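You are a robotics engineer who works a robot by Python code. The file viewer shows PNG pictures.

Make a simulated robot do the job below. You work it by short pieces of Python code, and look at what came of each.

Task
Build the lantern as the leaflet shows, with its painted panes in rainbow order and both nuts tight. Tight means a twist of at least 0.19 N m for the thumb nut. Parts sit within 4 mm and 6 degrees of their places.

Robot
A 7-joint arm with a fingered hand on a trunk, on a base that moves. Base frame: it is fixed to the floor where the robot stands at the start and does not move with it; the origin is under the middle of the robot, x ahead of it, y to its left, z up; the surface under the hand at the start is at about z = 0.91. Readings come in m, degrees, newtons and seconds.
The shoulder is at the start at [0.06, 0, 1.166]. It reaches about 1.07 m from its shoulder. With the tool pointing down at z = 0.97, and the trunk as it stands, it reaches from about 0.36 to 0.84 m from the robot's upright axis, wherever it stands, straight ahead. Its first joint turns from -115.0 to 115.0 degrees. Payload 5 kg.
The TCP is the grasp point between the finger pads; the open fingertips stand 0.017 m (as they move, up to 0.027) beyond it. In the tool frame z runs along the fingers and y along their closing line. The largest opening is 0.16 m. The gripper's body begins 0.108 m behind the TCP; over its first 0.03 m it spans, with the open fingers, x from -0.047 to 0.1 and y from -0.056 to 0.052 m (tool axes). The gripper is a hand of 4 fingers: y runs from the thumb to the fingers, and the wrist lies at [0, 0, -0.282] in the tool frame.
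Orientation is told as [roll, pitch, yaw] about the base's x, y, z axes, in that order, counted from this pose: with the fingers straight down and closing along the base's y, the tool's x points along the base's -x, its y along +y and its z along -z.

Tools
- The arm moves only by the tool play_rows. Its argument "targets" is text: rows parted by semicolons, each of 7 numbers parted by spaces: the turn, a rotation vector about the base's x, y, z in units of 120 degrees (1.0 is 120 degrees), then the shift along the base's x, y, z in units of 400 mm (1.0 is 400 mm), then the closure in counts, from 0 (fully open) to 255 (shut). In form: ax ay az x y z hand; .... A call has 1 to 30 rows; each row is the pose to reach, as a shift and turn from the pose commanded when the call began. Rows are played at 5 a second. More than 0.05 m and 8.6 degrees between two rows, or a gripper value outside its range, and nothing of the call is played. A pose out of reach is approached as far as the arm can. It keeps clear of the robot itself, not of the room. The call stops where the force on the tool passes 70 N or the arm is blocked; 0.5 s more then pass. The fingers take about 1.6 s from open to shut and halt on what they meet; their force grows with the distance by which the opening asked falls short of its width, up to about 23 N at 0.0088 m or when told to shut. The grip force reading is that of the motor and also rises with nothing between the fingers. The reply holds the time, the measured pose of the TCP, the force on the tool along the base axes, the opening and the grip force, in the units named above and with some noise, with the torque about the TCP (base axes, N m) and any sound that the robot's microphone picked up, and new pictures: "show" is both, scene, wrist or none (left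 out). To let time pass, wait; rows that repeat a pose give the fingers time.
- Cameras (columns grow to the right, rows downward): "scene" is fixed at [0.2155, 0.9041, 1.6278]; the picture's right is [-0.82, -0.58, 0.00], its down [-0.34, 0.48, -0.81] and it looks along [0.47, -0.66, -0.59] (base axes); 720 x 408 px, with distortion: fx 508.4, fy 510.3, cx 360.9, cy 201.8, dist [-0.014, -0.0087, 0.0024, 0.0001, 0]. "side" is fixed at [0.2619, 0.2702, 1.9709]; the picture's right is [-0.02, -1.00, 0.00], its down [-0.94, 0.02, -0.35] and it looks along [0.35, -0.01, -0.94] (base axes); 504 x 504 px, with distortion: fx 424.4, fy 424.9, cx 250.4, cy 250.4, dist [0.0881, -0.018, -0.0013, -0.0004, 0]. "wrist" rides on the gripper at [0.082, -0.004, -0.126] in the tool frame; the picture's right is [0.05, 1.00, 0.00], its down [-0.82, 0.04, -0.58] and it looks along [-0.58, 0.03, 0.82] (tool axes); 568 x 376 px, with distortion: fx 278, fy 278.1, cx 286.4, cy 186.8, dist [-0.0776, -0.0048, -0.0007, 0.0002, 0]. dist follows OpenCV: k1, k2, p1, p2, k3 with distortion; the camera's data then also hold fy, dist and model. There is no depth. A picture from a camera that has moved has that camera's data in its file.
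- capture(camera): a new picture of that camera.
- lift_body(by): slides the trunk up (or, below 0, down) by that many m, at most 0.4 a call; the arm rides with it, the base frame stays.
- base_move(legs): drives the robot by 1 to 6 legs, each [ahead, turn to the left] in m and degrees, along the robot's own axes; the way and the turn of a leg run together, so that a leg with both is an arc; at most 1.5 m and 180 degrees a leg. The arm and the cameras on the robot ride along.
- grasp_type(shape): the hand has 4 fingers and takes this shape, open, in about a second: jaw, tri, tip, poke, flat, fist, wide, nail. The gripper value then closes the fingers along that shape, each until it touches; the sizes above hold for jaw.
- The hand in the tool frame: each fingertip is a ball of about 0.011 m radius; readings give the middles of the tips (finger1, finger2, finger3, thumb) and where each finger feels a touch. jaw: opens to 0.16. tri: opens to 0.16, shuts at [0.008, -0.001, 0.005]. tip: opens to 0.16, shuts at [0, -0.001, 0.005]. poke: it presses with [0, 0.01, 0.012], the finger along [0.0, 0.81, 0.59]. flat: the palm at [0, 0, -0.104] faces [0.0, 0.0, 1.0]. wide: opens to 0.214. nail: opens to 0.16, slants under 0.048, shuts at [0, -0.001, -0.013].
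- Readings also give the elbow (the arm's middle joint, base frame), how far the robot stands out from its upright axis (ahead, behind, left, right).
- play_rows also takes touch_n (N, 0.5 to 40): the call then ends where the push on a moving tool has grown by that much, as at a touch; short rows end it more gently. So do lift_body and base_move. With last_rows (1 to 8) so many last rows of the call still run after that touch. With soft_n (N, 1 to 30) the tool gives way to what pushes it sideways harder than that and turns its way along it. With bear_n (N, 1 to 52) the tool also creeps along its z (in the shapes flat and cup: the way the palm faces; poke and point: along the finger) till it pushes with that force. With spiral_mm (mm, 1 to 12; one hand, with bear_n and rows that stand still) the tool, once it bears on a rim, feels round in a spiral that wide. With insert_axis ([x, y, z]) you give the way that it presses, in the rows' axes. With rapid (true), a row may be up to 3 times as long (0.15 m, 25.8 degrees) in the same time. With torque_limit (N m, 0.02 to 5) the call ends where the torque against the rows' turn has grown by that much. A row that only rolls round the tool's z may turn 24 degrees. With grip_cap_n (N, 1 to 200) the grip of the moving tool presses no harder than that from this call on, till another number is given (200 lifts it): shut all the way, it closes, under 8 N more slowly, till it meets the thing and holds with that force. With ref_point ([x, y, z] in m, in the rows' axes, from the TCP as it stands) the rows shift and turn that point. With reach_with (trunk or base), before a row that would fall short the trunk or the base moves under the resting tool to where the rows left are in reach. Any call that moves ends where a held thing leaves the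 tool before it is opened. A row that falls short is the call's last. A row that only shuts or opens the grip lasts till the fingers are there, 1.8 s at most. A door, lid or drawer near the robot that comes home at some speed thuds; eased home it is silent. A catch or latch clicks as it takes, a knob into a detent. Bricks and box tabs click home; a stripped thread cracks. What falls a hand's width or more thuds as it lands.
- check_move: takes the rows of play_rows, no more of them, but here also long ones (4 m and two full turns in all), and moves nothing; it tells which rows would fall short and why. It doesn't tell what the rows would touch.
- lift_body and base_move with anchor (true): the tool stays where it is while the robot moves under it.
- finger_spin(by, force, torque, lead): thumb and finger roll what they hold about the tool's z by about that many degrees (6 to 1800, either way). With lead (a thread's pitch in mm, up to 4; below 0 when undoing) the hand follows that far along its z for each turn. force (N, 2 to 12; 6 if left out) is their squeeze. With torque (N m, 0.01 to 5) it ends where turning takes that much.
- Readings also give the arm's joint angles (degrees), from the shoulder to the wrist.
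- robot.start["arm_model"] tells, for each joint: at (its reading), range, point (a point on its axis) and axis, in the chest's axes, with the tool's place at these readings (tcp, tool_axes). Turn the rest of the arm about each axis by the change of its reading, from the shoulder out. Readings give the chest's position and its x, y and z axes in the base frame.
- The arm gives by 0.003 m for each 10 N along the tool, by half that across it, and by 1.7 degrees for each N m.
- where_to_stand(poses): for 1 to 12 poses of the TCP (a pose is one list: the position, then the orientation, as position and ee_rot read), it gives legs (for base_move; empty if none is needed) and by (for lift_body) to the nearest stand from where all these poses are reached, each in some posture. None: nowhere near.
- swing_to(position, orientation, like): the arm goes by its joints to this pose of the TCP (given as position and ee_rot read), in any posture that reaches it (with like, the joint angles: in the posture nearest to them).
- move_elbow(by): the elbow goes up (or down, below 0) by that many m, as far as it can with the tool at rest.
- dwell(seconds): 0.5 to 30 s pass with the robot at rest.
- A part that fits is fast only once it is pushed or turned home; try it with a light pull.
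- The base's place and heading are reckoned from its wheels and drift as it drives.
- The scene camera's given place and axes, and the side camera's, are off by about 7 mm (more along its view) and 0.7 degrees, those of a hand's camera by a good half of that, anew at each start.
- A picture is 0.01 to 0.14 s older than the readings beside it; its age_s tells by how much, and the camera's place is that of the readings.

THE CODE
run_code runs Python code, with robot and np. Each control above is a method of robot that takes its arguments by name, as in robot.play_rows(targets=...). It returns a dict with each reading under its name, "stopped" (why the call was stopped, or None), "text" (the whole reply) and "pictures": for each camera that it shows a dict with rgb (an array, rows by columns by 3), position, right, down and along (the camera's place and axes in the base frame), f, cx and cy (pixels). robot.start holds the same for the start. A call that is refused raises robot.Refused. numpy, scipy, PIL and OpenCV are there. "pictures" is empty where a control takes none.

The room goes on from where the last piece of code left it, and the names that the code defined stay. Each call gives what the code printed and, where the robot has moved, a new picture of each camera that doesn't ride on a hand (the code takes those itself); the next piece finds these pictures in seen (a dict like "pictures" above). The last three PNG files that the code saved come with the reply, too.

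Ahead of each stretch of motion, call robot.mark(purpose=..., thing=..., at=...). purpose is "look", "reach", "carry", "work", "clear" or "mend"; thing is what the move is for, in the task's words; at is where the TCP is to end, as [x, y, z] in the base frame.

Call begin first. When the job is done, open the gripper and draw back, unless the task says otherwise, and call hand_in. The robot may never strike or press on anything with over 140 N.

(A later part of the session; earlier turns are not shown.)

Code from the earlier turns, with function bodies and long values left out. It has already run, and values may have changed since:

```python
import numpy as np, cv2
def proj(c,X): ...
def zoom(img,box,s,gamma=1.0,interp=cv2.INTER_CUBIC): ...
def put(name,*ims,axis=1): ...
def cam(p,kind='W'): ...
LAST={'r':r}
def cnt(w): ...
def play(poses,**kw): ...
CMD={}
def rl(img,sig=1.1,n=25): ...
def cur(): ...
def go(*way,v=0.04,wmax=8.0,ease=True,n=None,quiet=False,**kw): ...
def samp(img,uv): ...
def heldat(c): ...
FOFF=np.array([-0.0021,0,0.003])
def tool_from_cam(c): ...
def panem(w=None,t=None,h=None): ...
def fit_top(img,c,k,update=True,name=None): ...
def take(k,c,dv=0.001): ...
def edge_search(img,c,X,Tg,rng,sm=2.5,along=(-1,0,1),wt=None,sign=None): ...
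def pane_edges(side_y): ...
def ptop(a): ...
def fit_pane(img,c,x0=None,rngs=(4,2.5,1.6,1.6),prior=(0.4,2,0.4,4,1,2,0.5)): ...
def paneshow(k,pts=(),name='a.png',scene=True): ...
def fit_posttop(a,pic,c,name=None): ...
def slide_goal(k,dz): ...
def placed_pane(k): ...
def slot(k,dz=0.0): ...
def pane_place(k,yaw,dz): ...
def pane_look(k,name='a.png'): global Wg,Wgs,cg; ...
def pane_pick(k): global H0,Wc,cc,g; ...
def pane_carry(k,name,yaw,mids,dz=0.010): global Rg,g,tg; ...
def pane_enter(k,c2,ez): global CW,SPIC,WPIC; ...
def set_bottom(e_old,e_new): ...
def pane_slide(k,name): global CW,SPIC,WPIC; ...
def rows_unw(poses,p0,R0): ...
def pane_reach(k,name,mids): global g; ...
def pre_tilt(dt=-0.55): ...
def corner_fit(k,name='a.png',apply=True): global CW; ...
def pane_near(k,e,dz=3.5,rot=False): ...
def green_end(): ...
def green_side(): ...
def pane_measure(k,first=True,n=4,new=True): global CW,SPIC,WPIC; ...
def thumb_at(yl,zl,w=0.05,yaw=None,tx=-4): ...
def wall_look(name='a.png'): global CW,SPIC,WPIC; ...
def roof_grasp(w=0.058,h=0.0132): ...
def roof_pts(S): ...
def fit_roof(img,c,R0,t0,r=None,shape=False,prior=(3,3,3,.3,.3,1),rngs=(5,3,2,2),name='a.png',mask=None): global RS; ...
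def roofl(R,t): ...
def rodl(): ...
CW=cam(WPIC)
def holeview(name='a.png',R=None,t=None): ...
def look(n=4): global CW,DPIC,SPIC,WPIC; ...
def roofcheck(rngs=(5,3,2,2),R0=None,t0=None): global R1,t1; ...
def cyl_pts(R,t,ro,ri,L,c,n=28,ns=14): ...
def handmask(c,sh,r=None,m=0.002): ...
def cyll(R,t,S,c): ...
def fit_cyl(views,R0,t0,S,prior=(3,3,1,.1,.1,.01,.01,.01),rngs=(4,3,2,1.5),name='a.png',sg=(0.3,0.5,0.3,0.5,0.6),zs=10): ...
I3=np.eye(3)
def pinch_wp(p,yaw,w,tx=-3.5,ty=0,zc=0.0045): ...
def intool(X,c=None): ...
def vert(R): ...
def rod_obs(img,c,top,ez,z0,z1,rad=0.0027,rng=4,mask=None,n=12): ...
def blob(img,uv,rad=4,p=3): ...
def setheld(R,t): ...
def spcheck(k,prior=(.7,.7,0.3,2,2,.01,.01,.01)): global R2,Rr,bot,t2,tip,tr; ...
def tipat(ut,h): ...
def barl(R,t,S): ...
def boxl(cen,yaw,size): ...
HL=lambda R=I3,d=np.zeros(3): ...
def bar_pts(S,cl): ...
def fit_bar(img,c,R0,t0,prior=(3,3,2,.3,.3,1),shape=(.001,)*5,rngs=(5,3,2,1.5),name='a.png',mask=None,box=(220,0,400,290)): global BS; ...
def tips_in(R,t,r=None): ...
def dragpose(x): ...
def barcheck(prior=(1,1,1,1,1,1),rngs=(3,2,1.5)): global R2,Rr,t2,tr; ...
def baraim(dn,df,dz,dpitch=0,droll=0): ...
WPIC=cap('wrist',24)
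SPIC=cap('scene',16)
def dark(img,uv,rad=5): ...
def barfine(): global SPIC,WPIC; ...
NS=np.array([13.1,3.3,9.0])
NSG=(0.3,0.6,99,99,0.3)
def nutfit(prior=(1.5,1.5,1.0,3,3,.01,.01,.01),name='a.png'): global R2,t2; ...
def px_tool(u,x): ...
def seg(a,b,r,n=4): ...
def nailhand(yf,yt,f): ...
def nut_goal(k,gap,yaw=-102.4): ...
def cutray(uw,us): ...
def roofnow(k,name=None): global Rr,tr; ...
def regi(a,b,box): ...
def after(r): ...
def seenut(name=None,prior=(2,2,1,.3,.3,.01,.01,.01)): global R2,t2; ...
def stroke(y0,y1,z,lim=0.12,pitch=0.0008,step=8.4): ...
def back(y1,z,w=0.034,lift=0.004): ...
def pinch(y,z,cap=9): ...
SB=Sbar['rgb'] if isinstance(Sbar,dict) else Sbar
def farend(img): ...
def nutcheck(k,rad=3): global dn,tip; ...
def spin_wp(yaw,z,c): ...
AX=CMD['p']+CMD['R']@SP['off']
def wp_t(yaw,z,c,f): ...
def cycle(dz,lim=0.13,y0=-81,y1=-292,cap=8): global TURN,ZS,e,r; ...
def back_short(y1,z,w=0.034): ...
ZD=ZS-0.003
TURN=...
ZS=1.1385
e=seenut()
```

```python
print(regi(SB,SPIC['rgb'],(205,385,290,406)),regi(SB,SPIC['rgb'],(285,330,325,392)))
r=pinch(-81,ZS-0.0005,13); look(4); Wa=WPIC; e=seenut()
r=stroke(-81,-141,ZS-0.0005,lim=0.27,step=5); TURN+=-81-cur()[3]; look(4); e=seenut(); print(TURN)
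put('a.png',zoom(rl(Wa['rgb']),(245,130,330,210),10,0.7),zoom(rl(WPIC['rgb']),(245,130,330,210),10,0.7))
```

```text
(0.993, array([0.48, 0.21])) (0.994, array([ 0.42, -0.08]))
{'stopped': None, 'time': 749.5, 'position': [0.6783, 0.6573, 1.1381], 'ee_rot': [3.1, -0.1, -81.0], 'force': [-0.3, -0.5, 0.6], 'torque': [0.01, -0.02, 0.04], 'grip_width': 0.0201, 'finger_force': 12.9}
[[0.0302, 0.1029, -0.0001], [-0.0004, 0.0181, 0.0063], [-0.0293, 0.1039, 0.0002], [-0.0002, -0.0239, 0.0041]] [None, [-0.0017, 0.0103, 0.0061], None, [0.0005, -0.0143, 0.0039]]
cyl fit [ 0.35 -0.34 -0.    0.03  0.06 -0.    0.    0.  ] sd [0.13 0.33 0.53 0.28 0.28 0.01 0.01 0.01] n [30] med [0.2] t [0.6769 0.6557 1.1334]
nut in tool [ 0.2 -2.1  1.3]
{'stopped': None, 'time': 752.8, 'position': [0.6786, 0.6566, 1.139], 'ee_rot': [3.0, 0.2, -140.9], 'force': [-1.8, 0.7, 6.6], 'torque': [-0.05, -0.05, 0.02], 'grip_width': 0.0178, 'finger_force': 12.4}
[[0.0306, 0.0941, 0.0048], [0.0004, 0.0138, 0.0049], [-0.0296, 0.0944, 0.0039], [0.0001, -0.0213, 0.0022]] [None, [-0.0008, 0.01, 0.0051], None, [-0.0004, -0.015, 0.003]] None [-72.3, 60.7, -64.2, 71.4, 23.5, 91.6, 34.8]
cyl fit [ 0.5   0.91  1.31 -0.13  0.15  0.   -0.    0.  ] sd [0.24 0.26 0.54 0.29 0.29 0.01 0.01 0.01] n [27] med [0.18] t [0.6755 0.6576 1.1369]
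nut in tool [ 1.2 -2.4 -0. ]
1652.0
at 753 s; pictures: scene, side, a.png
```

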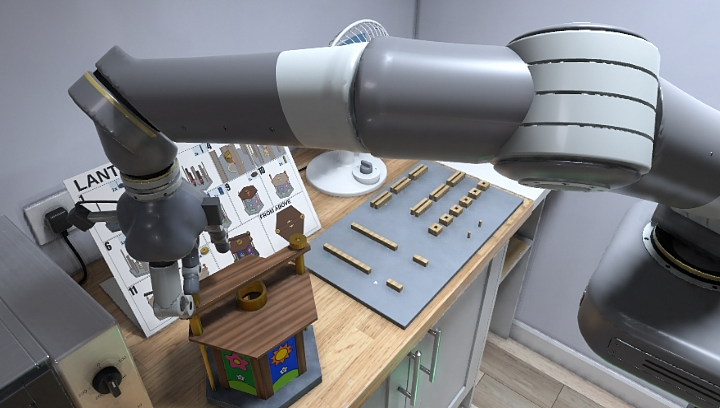

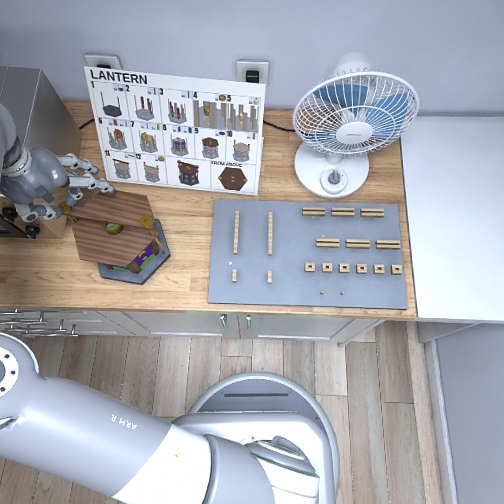

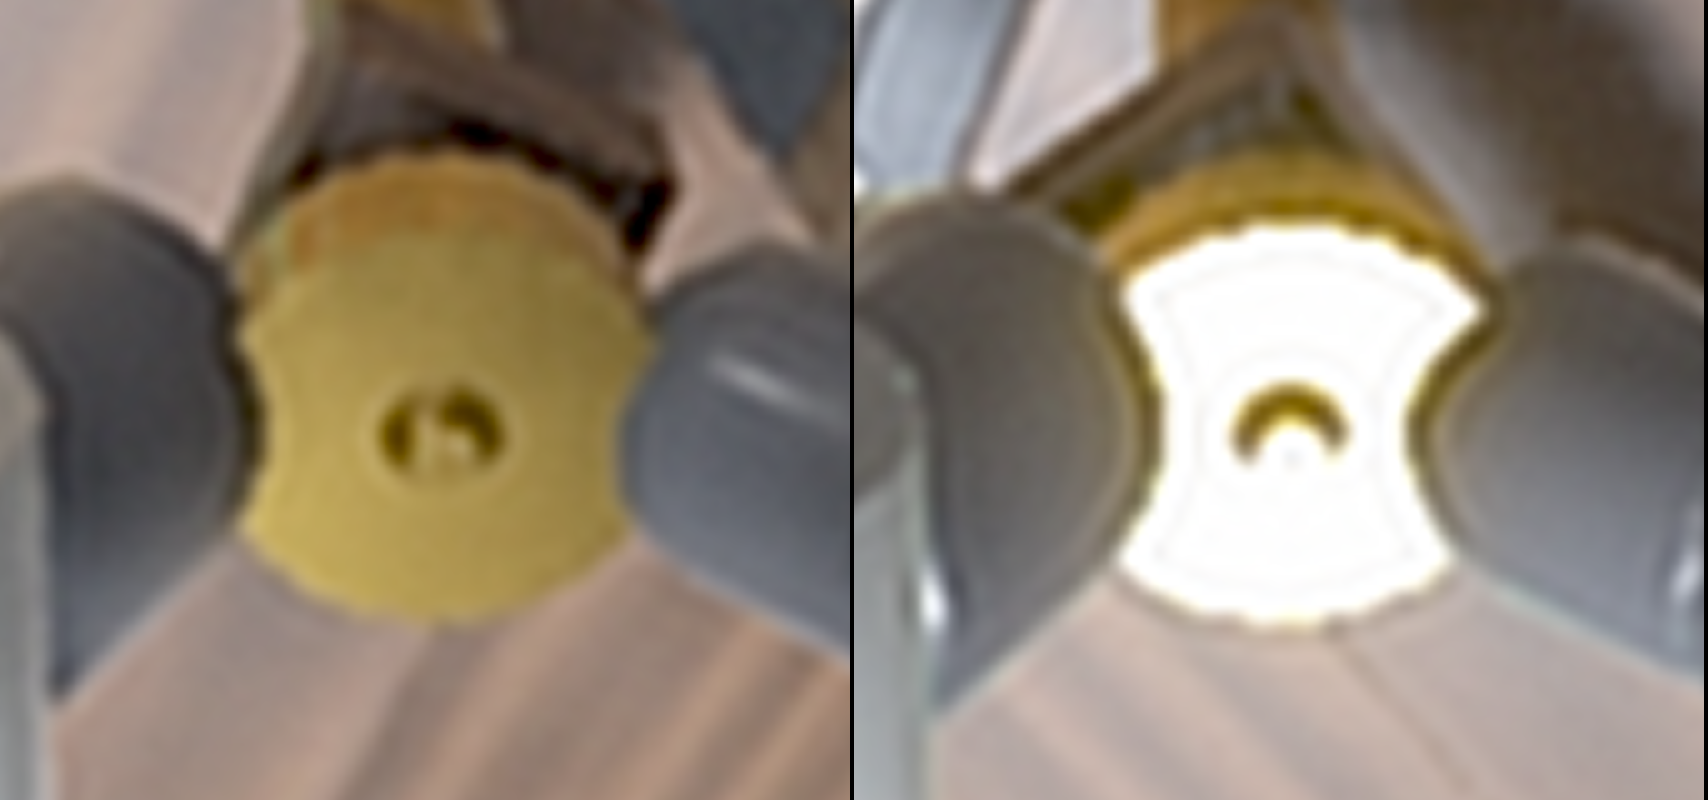

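```python
def knurl(W,arcs=((-50,50),(135,225)),plot=None):
    c=cam(W); p,Rt=tool_from_cam(c); m=handmask(c,W['rgb'].shape,m=-0.001)
    import io,contextlib
    with contextlib.redirect_stdout(io.StringIO()):
        R,t,_=fit_cyl([(W['rgb'],c,m)],I3,heldat(c)[1],NS,prior=(2,2,1,.1,.1,.01,.01,.01),rngs=(3,2,1.5),name=None,sg=NSG)
    ex=Rt[:,0].copy(); ex[2]=0; ex/=np.linalg.norm(ex); ey=np.cross([0,0,1],ex); out=[]; ims=[]
    for (a0,a1),dz in ((arcs[0],0),(arcs[1],0),(arcs[0],-0.009)):
        th=np.radians(np.arange(a0,a1+.1,0.5)); rr=np.arange(11.3,14.9,0.05)*1e-3
        P=t+[0,0,dz]+rr[:,None,None]*(np.cos(th)[None,:,None]*ex+np.sin(th)[None,:,None]*ey)
        v=samp(W['rgb'],proj(c,P.reshape(-1,3)).reshape(len(rr),len(th),2)); ims.append(v)
        g=v.sum(-1); gr=np.gradient(g,axis=0).mean(1); s=(g*gr[:,None]).sum(0)/(gr@gr)
        s=s-np.polyval(np.polyfit(th,s,4),th); w=np.hanning(len(th))
        A=np.array([(s*w*np.exp(-1j*n*th)).sum()/w.sum() for n in range(14,41)]); n=int(np.abs(A).argmax())
        out.append((n+14,round(float(np.abs(A[n])),2),{k:round(float(np.degrees(np.angle(A[k-14]))/k),1) for k in(24,)}))
    return out,np.concatenate([cv2.resize(np.uint8(np.clip(i,0,255)),(800,150)) for i in ims])
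oa,ia=knurl(Wa); ob,ib=knurl(WPIC); print(oa); print(ob); put('a.png',ia,ib)
```

```text
[(22, 1.41, {24: 6.9}), (14, 4.72, {24: -4.3}), (24, 1.1, {24: -5.4})]
[(25, 0.9, {24: -2.2}), (14, 1.12, {24: -1.6}), (22, 1.94, {24: -2.1})]
at 753 s; pictures: a.png
```

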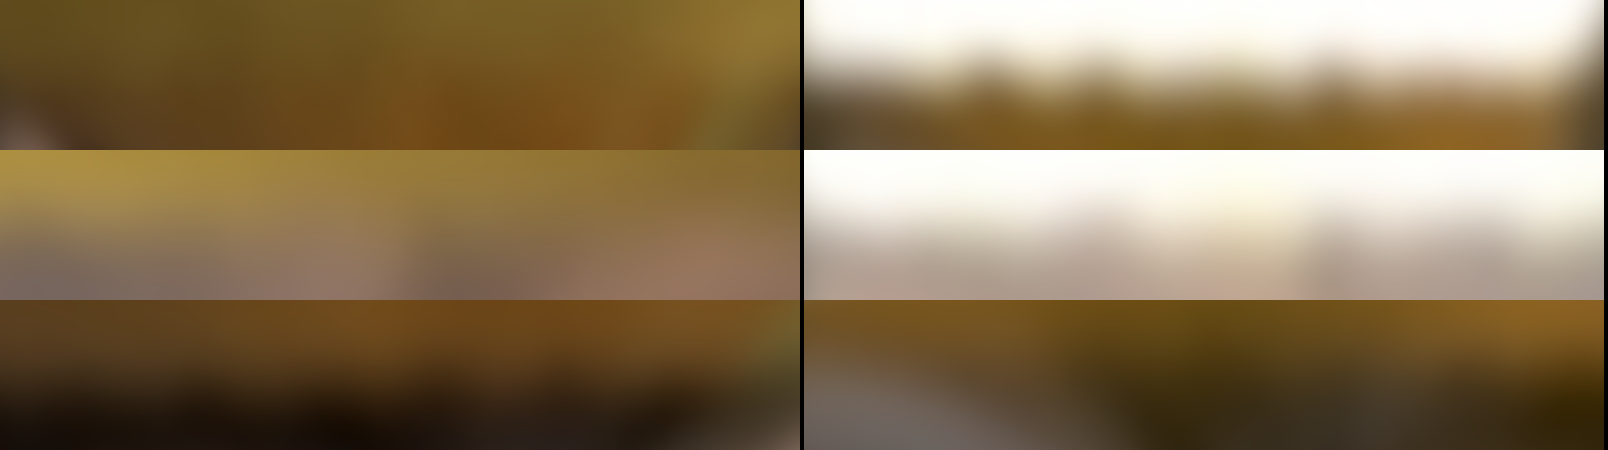

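```python
r=stroke(-141,-292,ZS+0.0007,lim=0.15); TURN+=-141-cur()[3]; look(6); Wb=WPIC; e=seenut(); print(TURN)
put('a.png',zoom(rl(WPIC['rgb']),(190,90,390,240),8,0.7))
```

```text
{'stopped': 'stopped in row 11: the torque grew by the amount asked; the commanded pose is now the measured one', 'time': 755.3, 'position': [0.6746, 0.6552, 1.1386], 'ee_rot': [2.9, 0.2, 145.7], 'force': [-0.4, -1.4, 0.3], 'torque': [-0.03, 0.0, 0.01], 'grip_width': 0.0176, 'finger_force': 12.5}
[[0.0306, 0.0941, 0.0048], [-0.0001, 0.0145, 0.0044], [-0.0296, 0.0944, 0.0039], [0.0001, -0.0213, 0.0022]] [None, [0.0, 0.0104, 0.0054], None, [0.0006, -0.0142, 0.0024]] None [-73.4, 71.2, -79.8, 67.9, 31.4, 109.2, 95.7]
cyl fit [-1.31  0.17 -2.39 -0.11 -0.27 -0.    0.    0.  ] sd [0.35 0.19 0.59 0.29 0.29 0.01 0.01 0.01] n [25] med [0.2] t [0.6749 0.659  1.1333]
nut in tool [ 0.  -1.9  2.4]
1725.310131542248
at 755 s; pictures: scene, side, a.png
```

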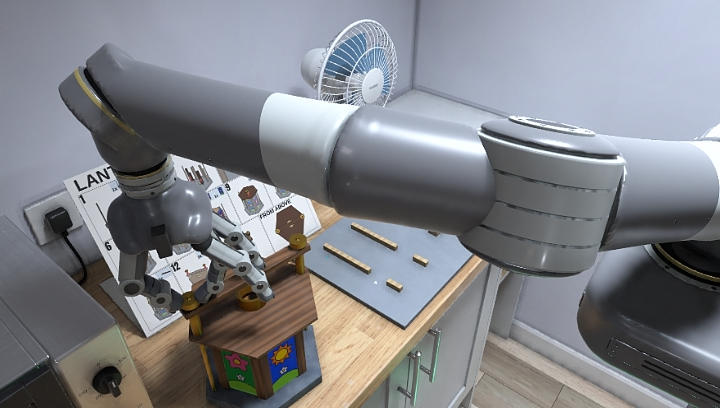

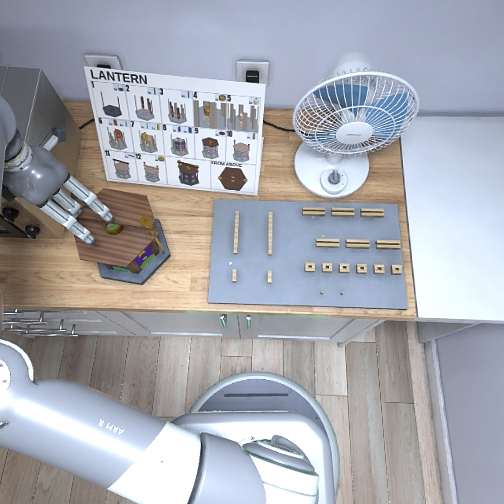

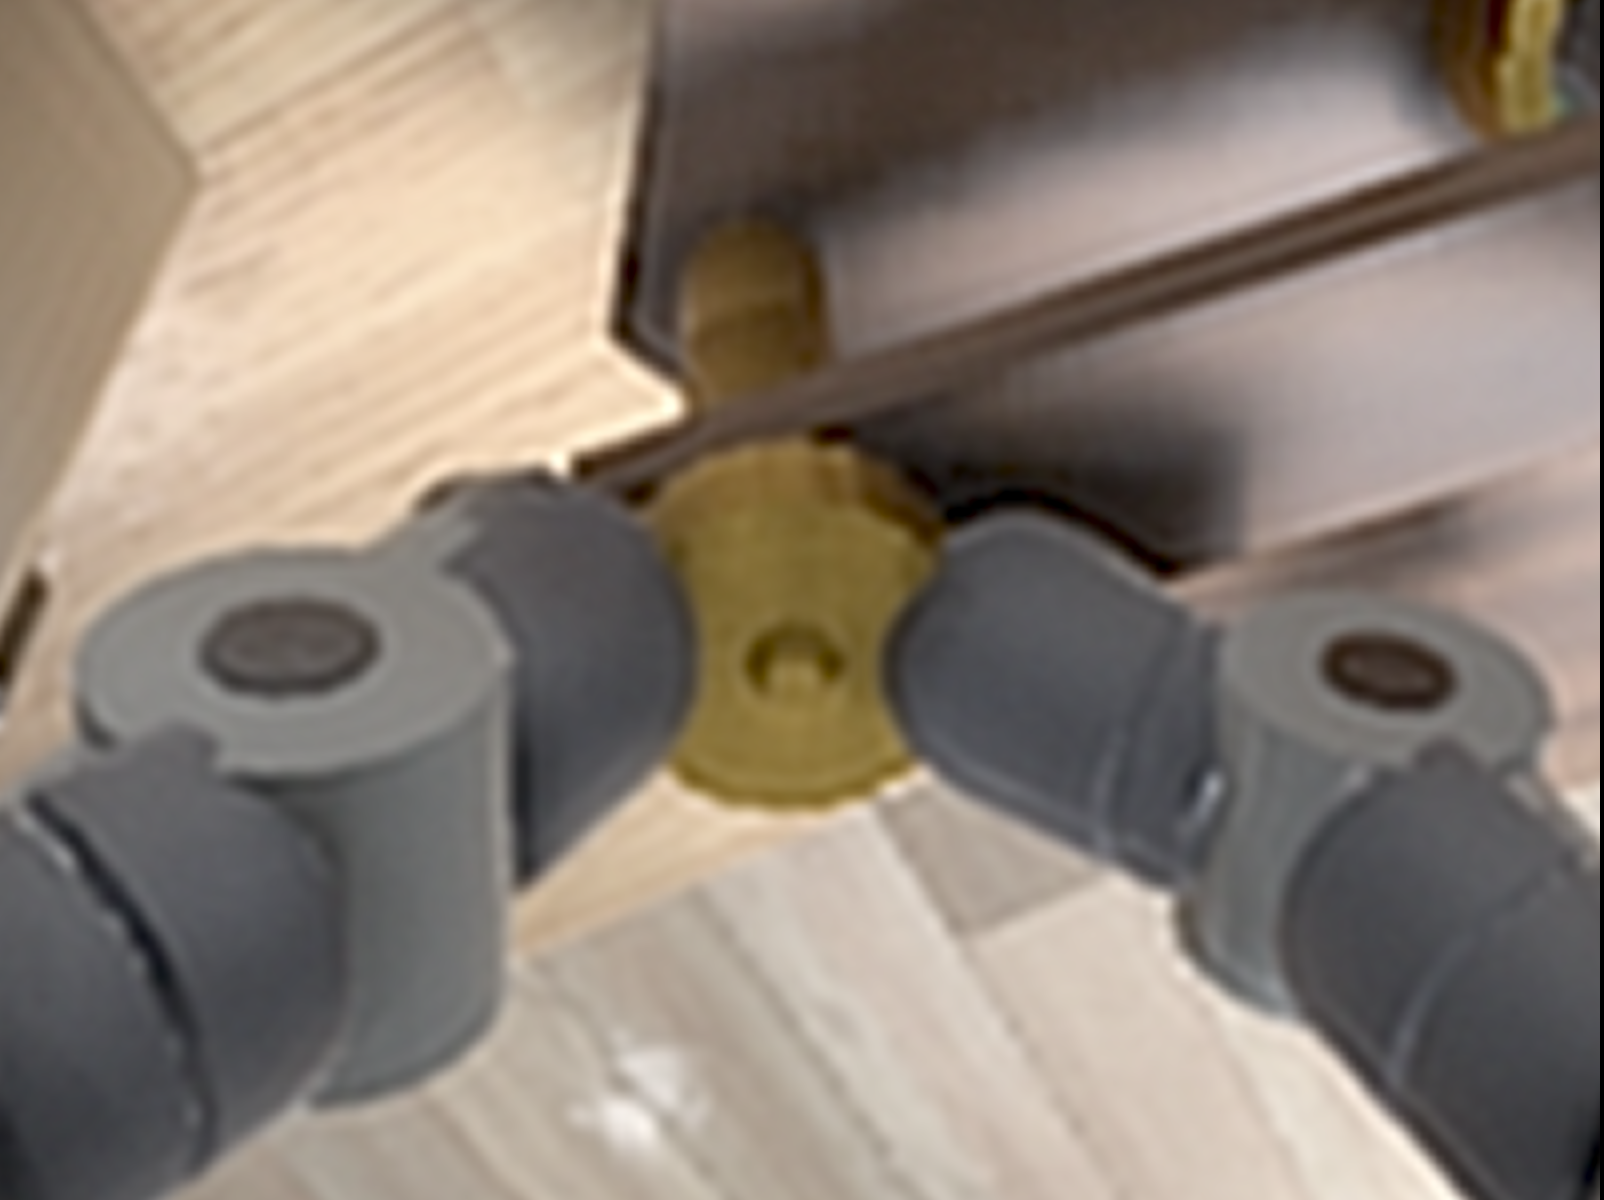

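```python
y0=cur()[3]
r=stroke(y0,-296,ZS+0.0006,lim=0.26,step=7); TURN+=y0-cur()[3]; look(6); Wc=WPIC; e=seenut(); print(TURN)
put('a.png',zoom(rl(WPIC['rgb']),(190,90,390,240),8,0.7))
```

```text
{'stopped': None, 'time': 758.4, 'position': [0.6752, 0.661, 1.1399], 'ee_rot': [2.8, -0.2, 63.8], 'force': [2.7, 6.0, 0.6], 'torque': [0.03, -0.01, 0.04], 'grip_width': 0.0175, 'finger_force': 13.1}
[[0.0306, 0.0941, 0.0048], [-0.0001, 0.0145, 0.0044], [-0.0296, 0.0944, 0.0039], [0.0001, -0.0213, 0.0022]] [None, [0.0013, 0.0103, 0.0058], None, [-0.0008, -0.0152, 0.0044]] None [-73.3, 83.6, -97.9, 69.7, 42.9, 127.5, 162.9]
cyl fit [-1.01 -2.6  -0.86 -0.04  0.04 -0.    0.    0.  ] sd [0.14 0.32 0.56 0.28 0.29 0.01 0.01 0.01] n [26] med [0.19] t [0.676  0.6603 1.1329]
nut in tool [ 2.8 -2.2  3.2]
1807.0
at 758 s; pictures: scene, side, a.png
```

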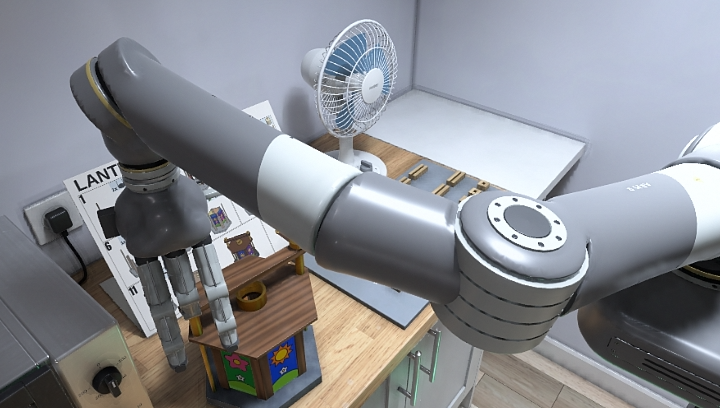

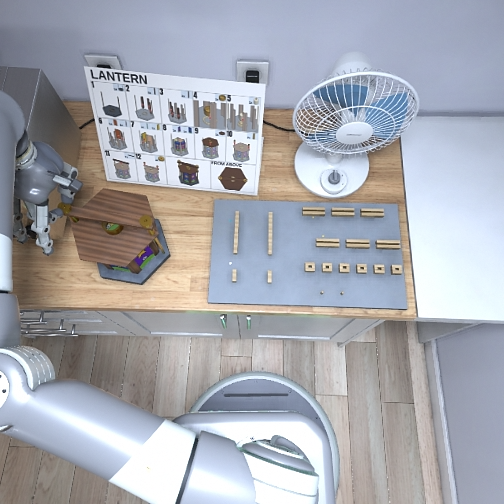

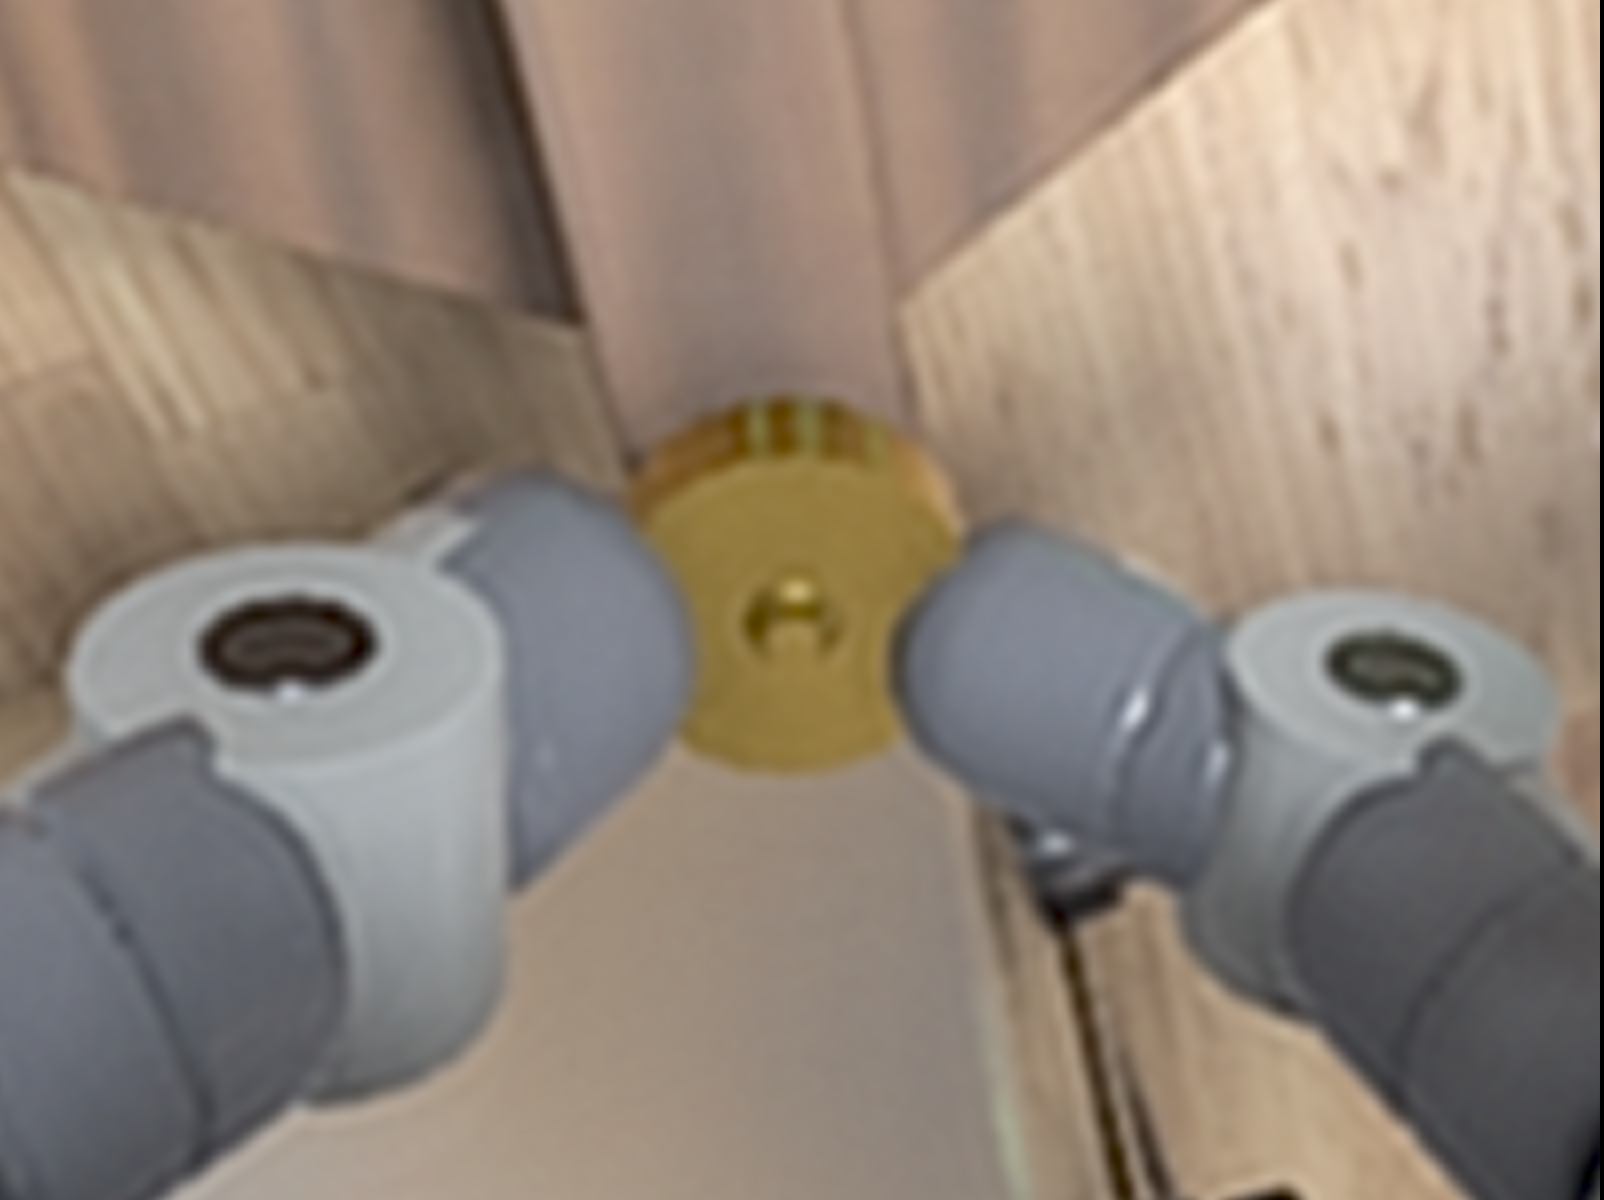

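```python
ZD=1.1352
r=back_short(-268,ZD); look(4); e=seenut(); print(r['fingertips'])
put('a.png',zoom(rl(WPIC['rgb']),(190,90,390,240),8,0.7))
```

```text
back None [0.6746, 0.6586, 1.1358] [2.8, -0.3, 92.2] None
cyl fit [ 0.28  0.44 -1.25  0.02  0.   -0.   -0.    0.  ] sd [0.12 0.37 0.7  0.29 0.3  0.01 0.01 0.01] n [19] med [0.29] t [0.676  0.6585 1.1289]
nut in tool [ 2.4 -2.5  4.5]
[[0.0296, 0.1255, -0.0151], [-0.0006, 0.0273, 0.006], [-0.031, 0.1247, -0.0153], [0.0001, -0.03, 0.0037]]
at 762 s; pictures: scene, side, a.png
```

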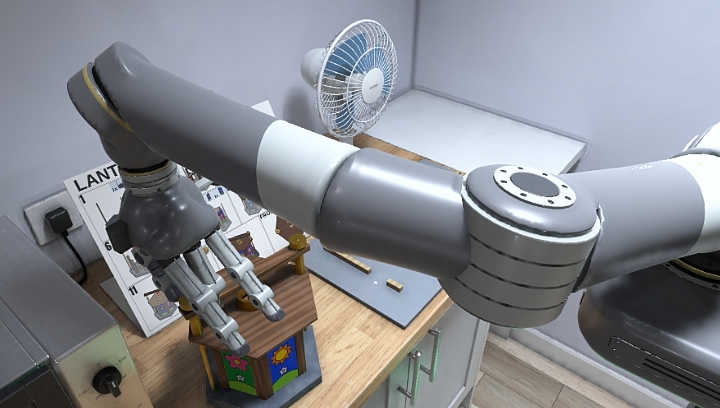

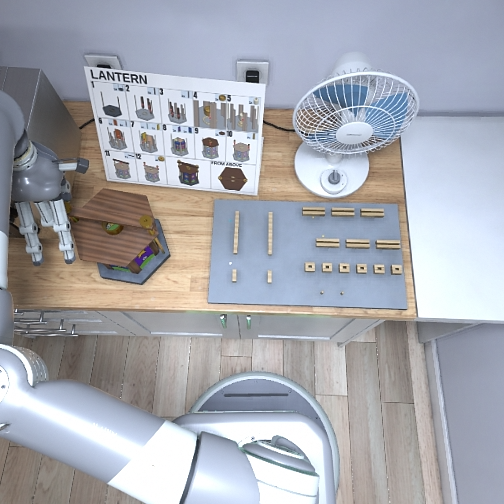

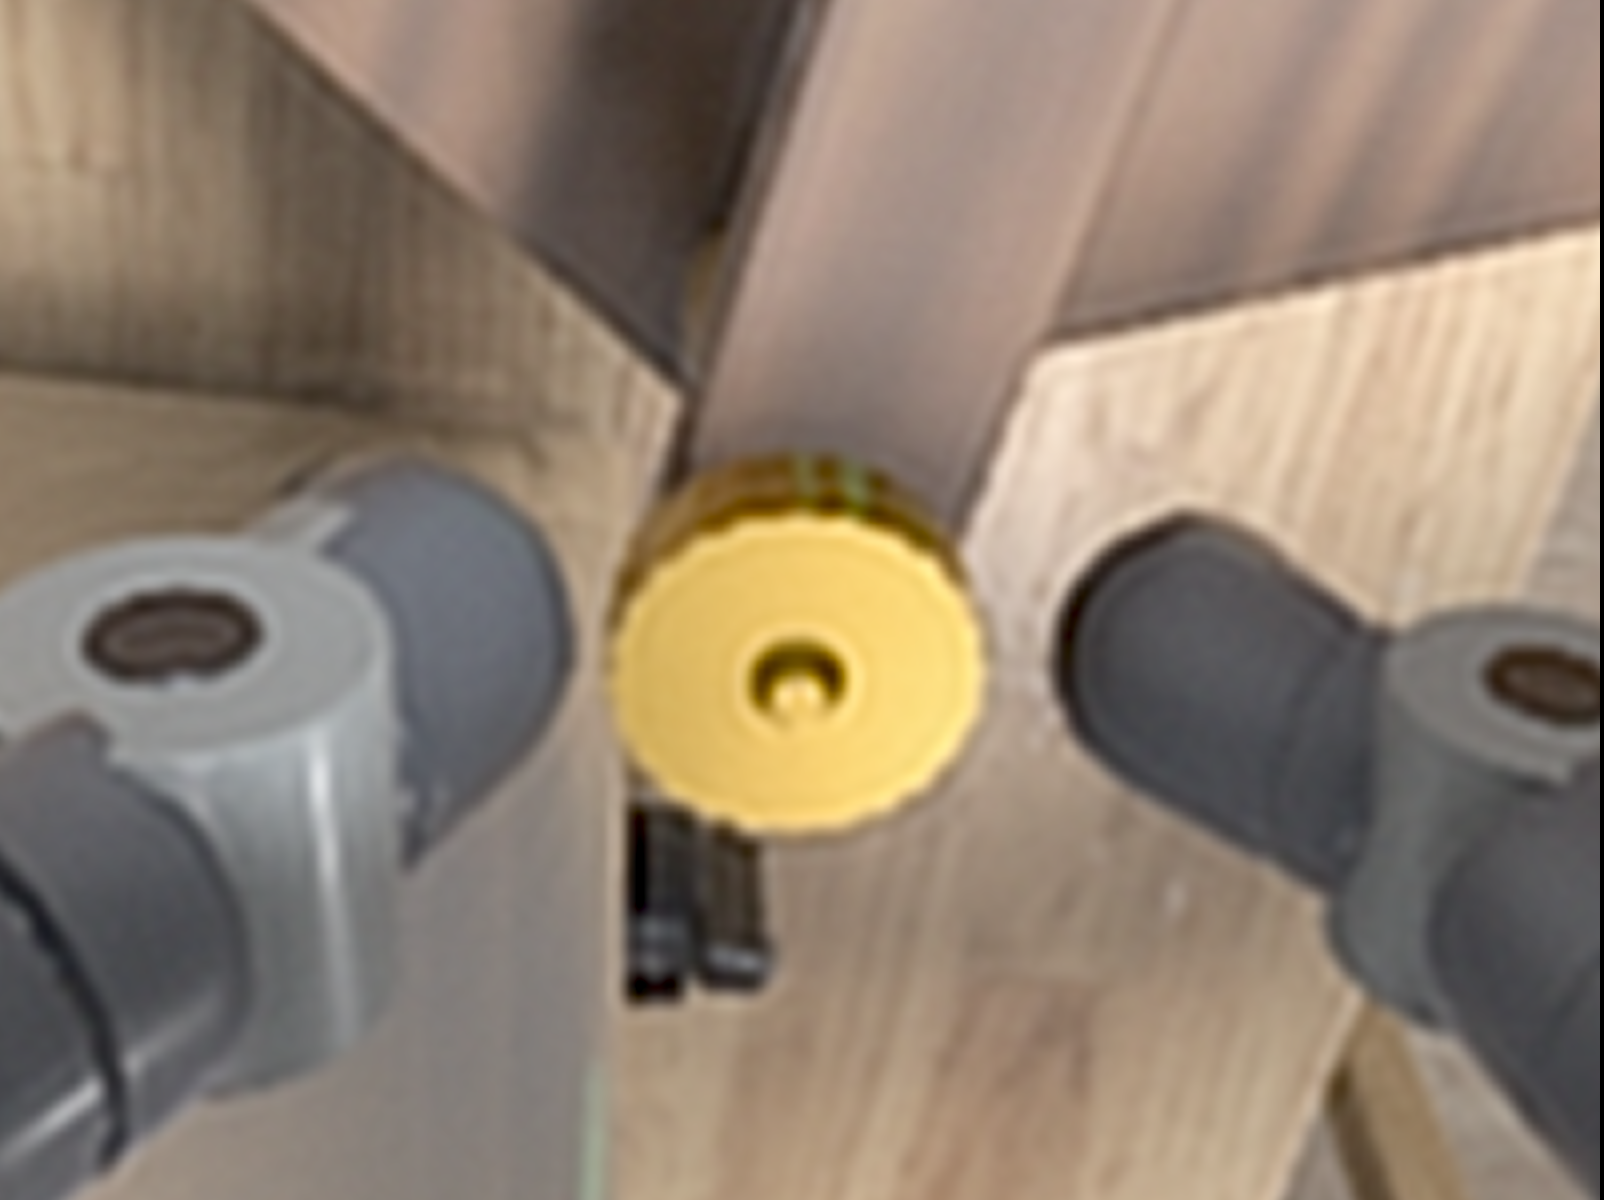

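```python
def resee(z=0.0):
    p,Rt=tool_from_cam(CW); setheld(I3,p+Rt@(FOFF+[0.0005,-0.002,z])); return seenut()
e=resee(-0.001)
if abs(e[0])<1.8 and abs(e[1]+2.6)<2:
    r=pinch(-268,ZD,200); look(4); e=resee()
put('a.png',zoom(rl(WPIC['rgb']),(190,90,390,240),8,0.7))
```

```text
cyl fit [-0.22 -0.4   0.48  0.3   0.01  0.   -0.    0.  ] sd [0.08 0.28 0.43 0.28 0.28 0.01 0.01 0.01] n [42] med [0.29] t [0.6755 0.6599 1.1348]
nut in tool [ 0.9 -1.7 -1.5]
{'stopped': None, 'time': 764.9, 'position': [0.6749, 0.6586, 1.1338], 'ee_rot': [3.0, -0.3, 92.2], 'force': [1.2, -0.2, 0.1], 'torque': [-0.01, 0.01, 0.14], 'grip_width': 0.02, 'finger_force': 23.1}
[[0.0306, 0.096, 0.0043], [-0.0001, 0.0188, 0.0062], [-0.0305, 0.1003, 0.0029], [-0.0002, -0.0232, 0.0046]] [None, [-0.0009, 0.0122, 0.0049], None, [0.002, -0.0136, 0.0041]]
cyl fit [-1.24 -0.52  2.97  0.25 -0.02  0.   -0.    0.  ] sd [0.1  0.32 0.5  0.28 0.28 0.01 0.01 0.01] n [31] med [0.21] t [0.6761 0.6599 1.135 ]
nut in tool [ 1.  -0.6 -2.9]
at 765 s; pictures: scene, side, a.png
```

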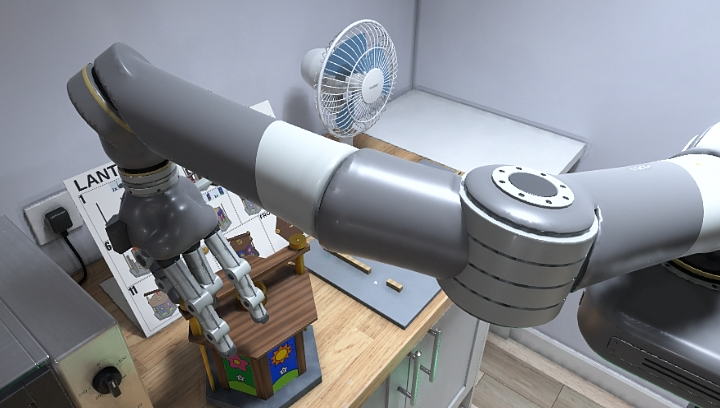

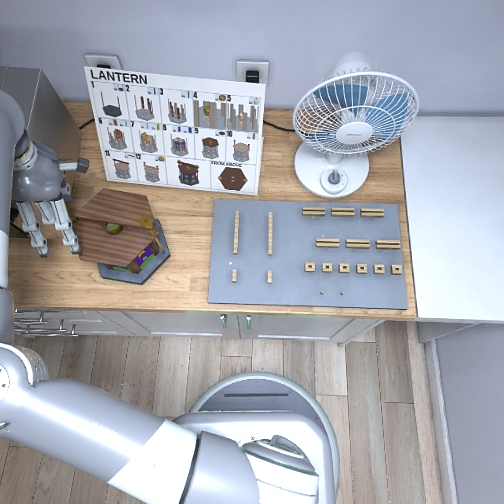

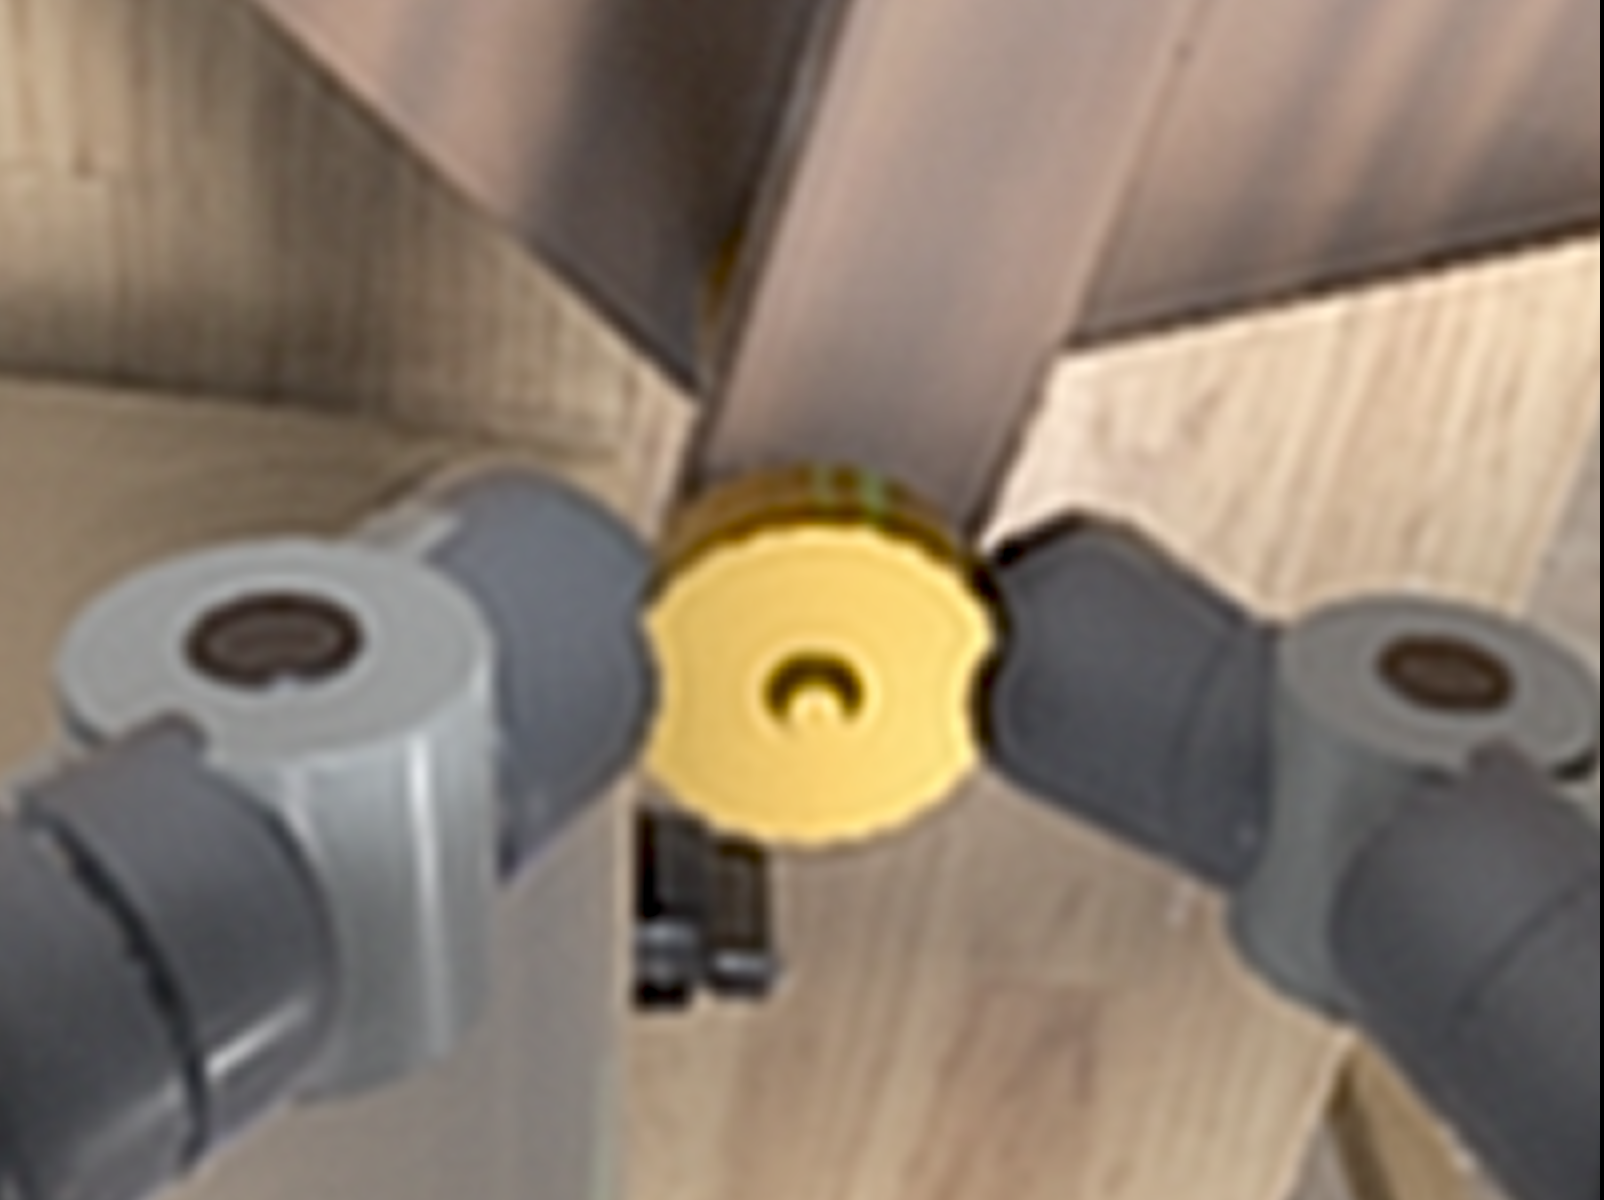

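```python
def tq(n=4):
    T=[]
    for i in range(n): r=robot.dwell(seconds=0.5); T.append(r['torque'][2])
    LAST['r']=r; print('tz',T,'F',r['mean force'],r['grip_width'],r['fingertips'][1],r['fingertips'][3]); return float(np.mean(T[-3:]))
t0=tq(3); Wa=WPIC
r=stroke(-268,-301,ZD,lim=round(0.27-max(t0,-0.1),2),step=3); TURN+=-268-cur()[3]; look(4); e=resee(-0.002); print(TURN)
put('a.png',zoom(rl(Wa['rgb']),(245,135,335,210),10,0.7),zoom(rl(WPIC['rgb']),(245,135,335,210),10,0.7))
```

```text
tz [0.15, 0.11, 0.13] F [2.07, -0.21, 0.11] 0.02 [-0.0001, 0.0188, 0.0062] [-0.0002, -0.0232, 0.0046]
{'stopped': 'stopped in row 3: the torque grew by the amount asked; the commanded pose is now the measured one', 'time': 767.3, 'position': [0.6749, 0.6587, 1.1338], 'ee_rot': [3.0, -0.2, 88.1], 'force': [2.3, 0.7, 0.1], 'torque': [0.02, -0.08, 0.26], 'grip_width': 0.0197, 'finger_force': 22.8}
[[0.0297, 0.0953, 0.004], [-0.0001, 0.0188, 0.0062], [-0.0305, 0.1003, 0.0029], [-0.0002, -0.0232, 0.0046]] [None, [-0.0021, 0.0115, 0.0044], None, [0.0023, -0.0147, 0.0038]] None [-73.2, 79.6, -91.4, 68.7, 39.6, 121.2, 143.2]
cyl fit [-1.4  -0.57  1.1   0.19  0.02  0.   -0.    0.  ] sd [0.08 0.32 0.48 0.28 0.28 0.01 0.01 0.01] n [31] med [0.2] t [0.6753 0.6603 1.135 ]
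nut in tool [ 1.1 -0.6 -3. ]
1810.8895184655462
at 767 s; pictures: scene, side, a.png
```

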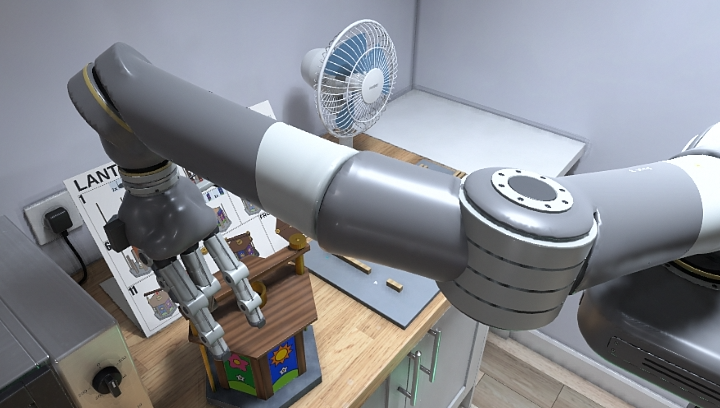

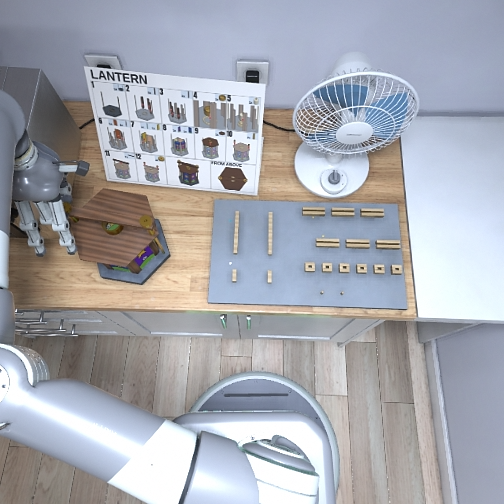

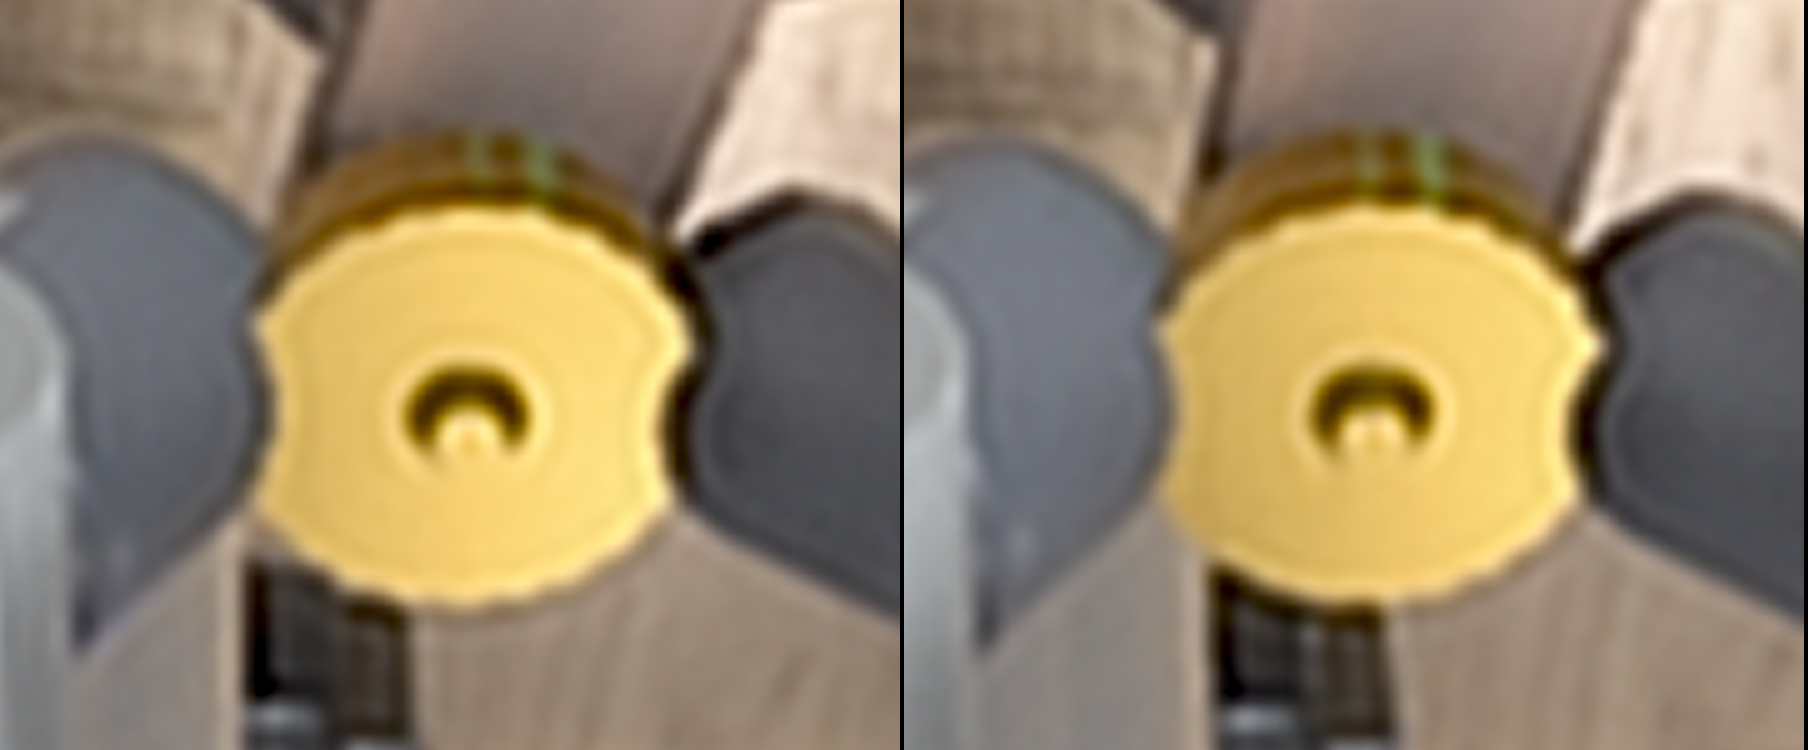

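```python
t0=tq(6); look(6); Wb=WPIC
print(regi(SB,SPIC['rgb'],(205,385,290,406)),regi(SB,SPIC['rgb'],(285,330,325,392)))
put('a.png',zoom(rl(Wa['rgb']),(245,135,335,210),10,0.7),zoom(rl(WPIC['rgb']),(245,135,335,210),10,0.7))
```

```text
tz [0.25, 0.24, 0.29, 0.28, 0.29, 0.29] F [2.13, 0.2, 0.24] 0.0197 [-0.0001, 0.0188, 0.0062] [-0.0002, -0.0232, 0.0046]
(0.993, array([0.36, 0.46])) (0.994, array([0.28, 0.16]))
at 770 s; pictures: scene, side, a.png
```

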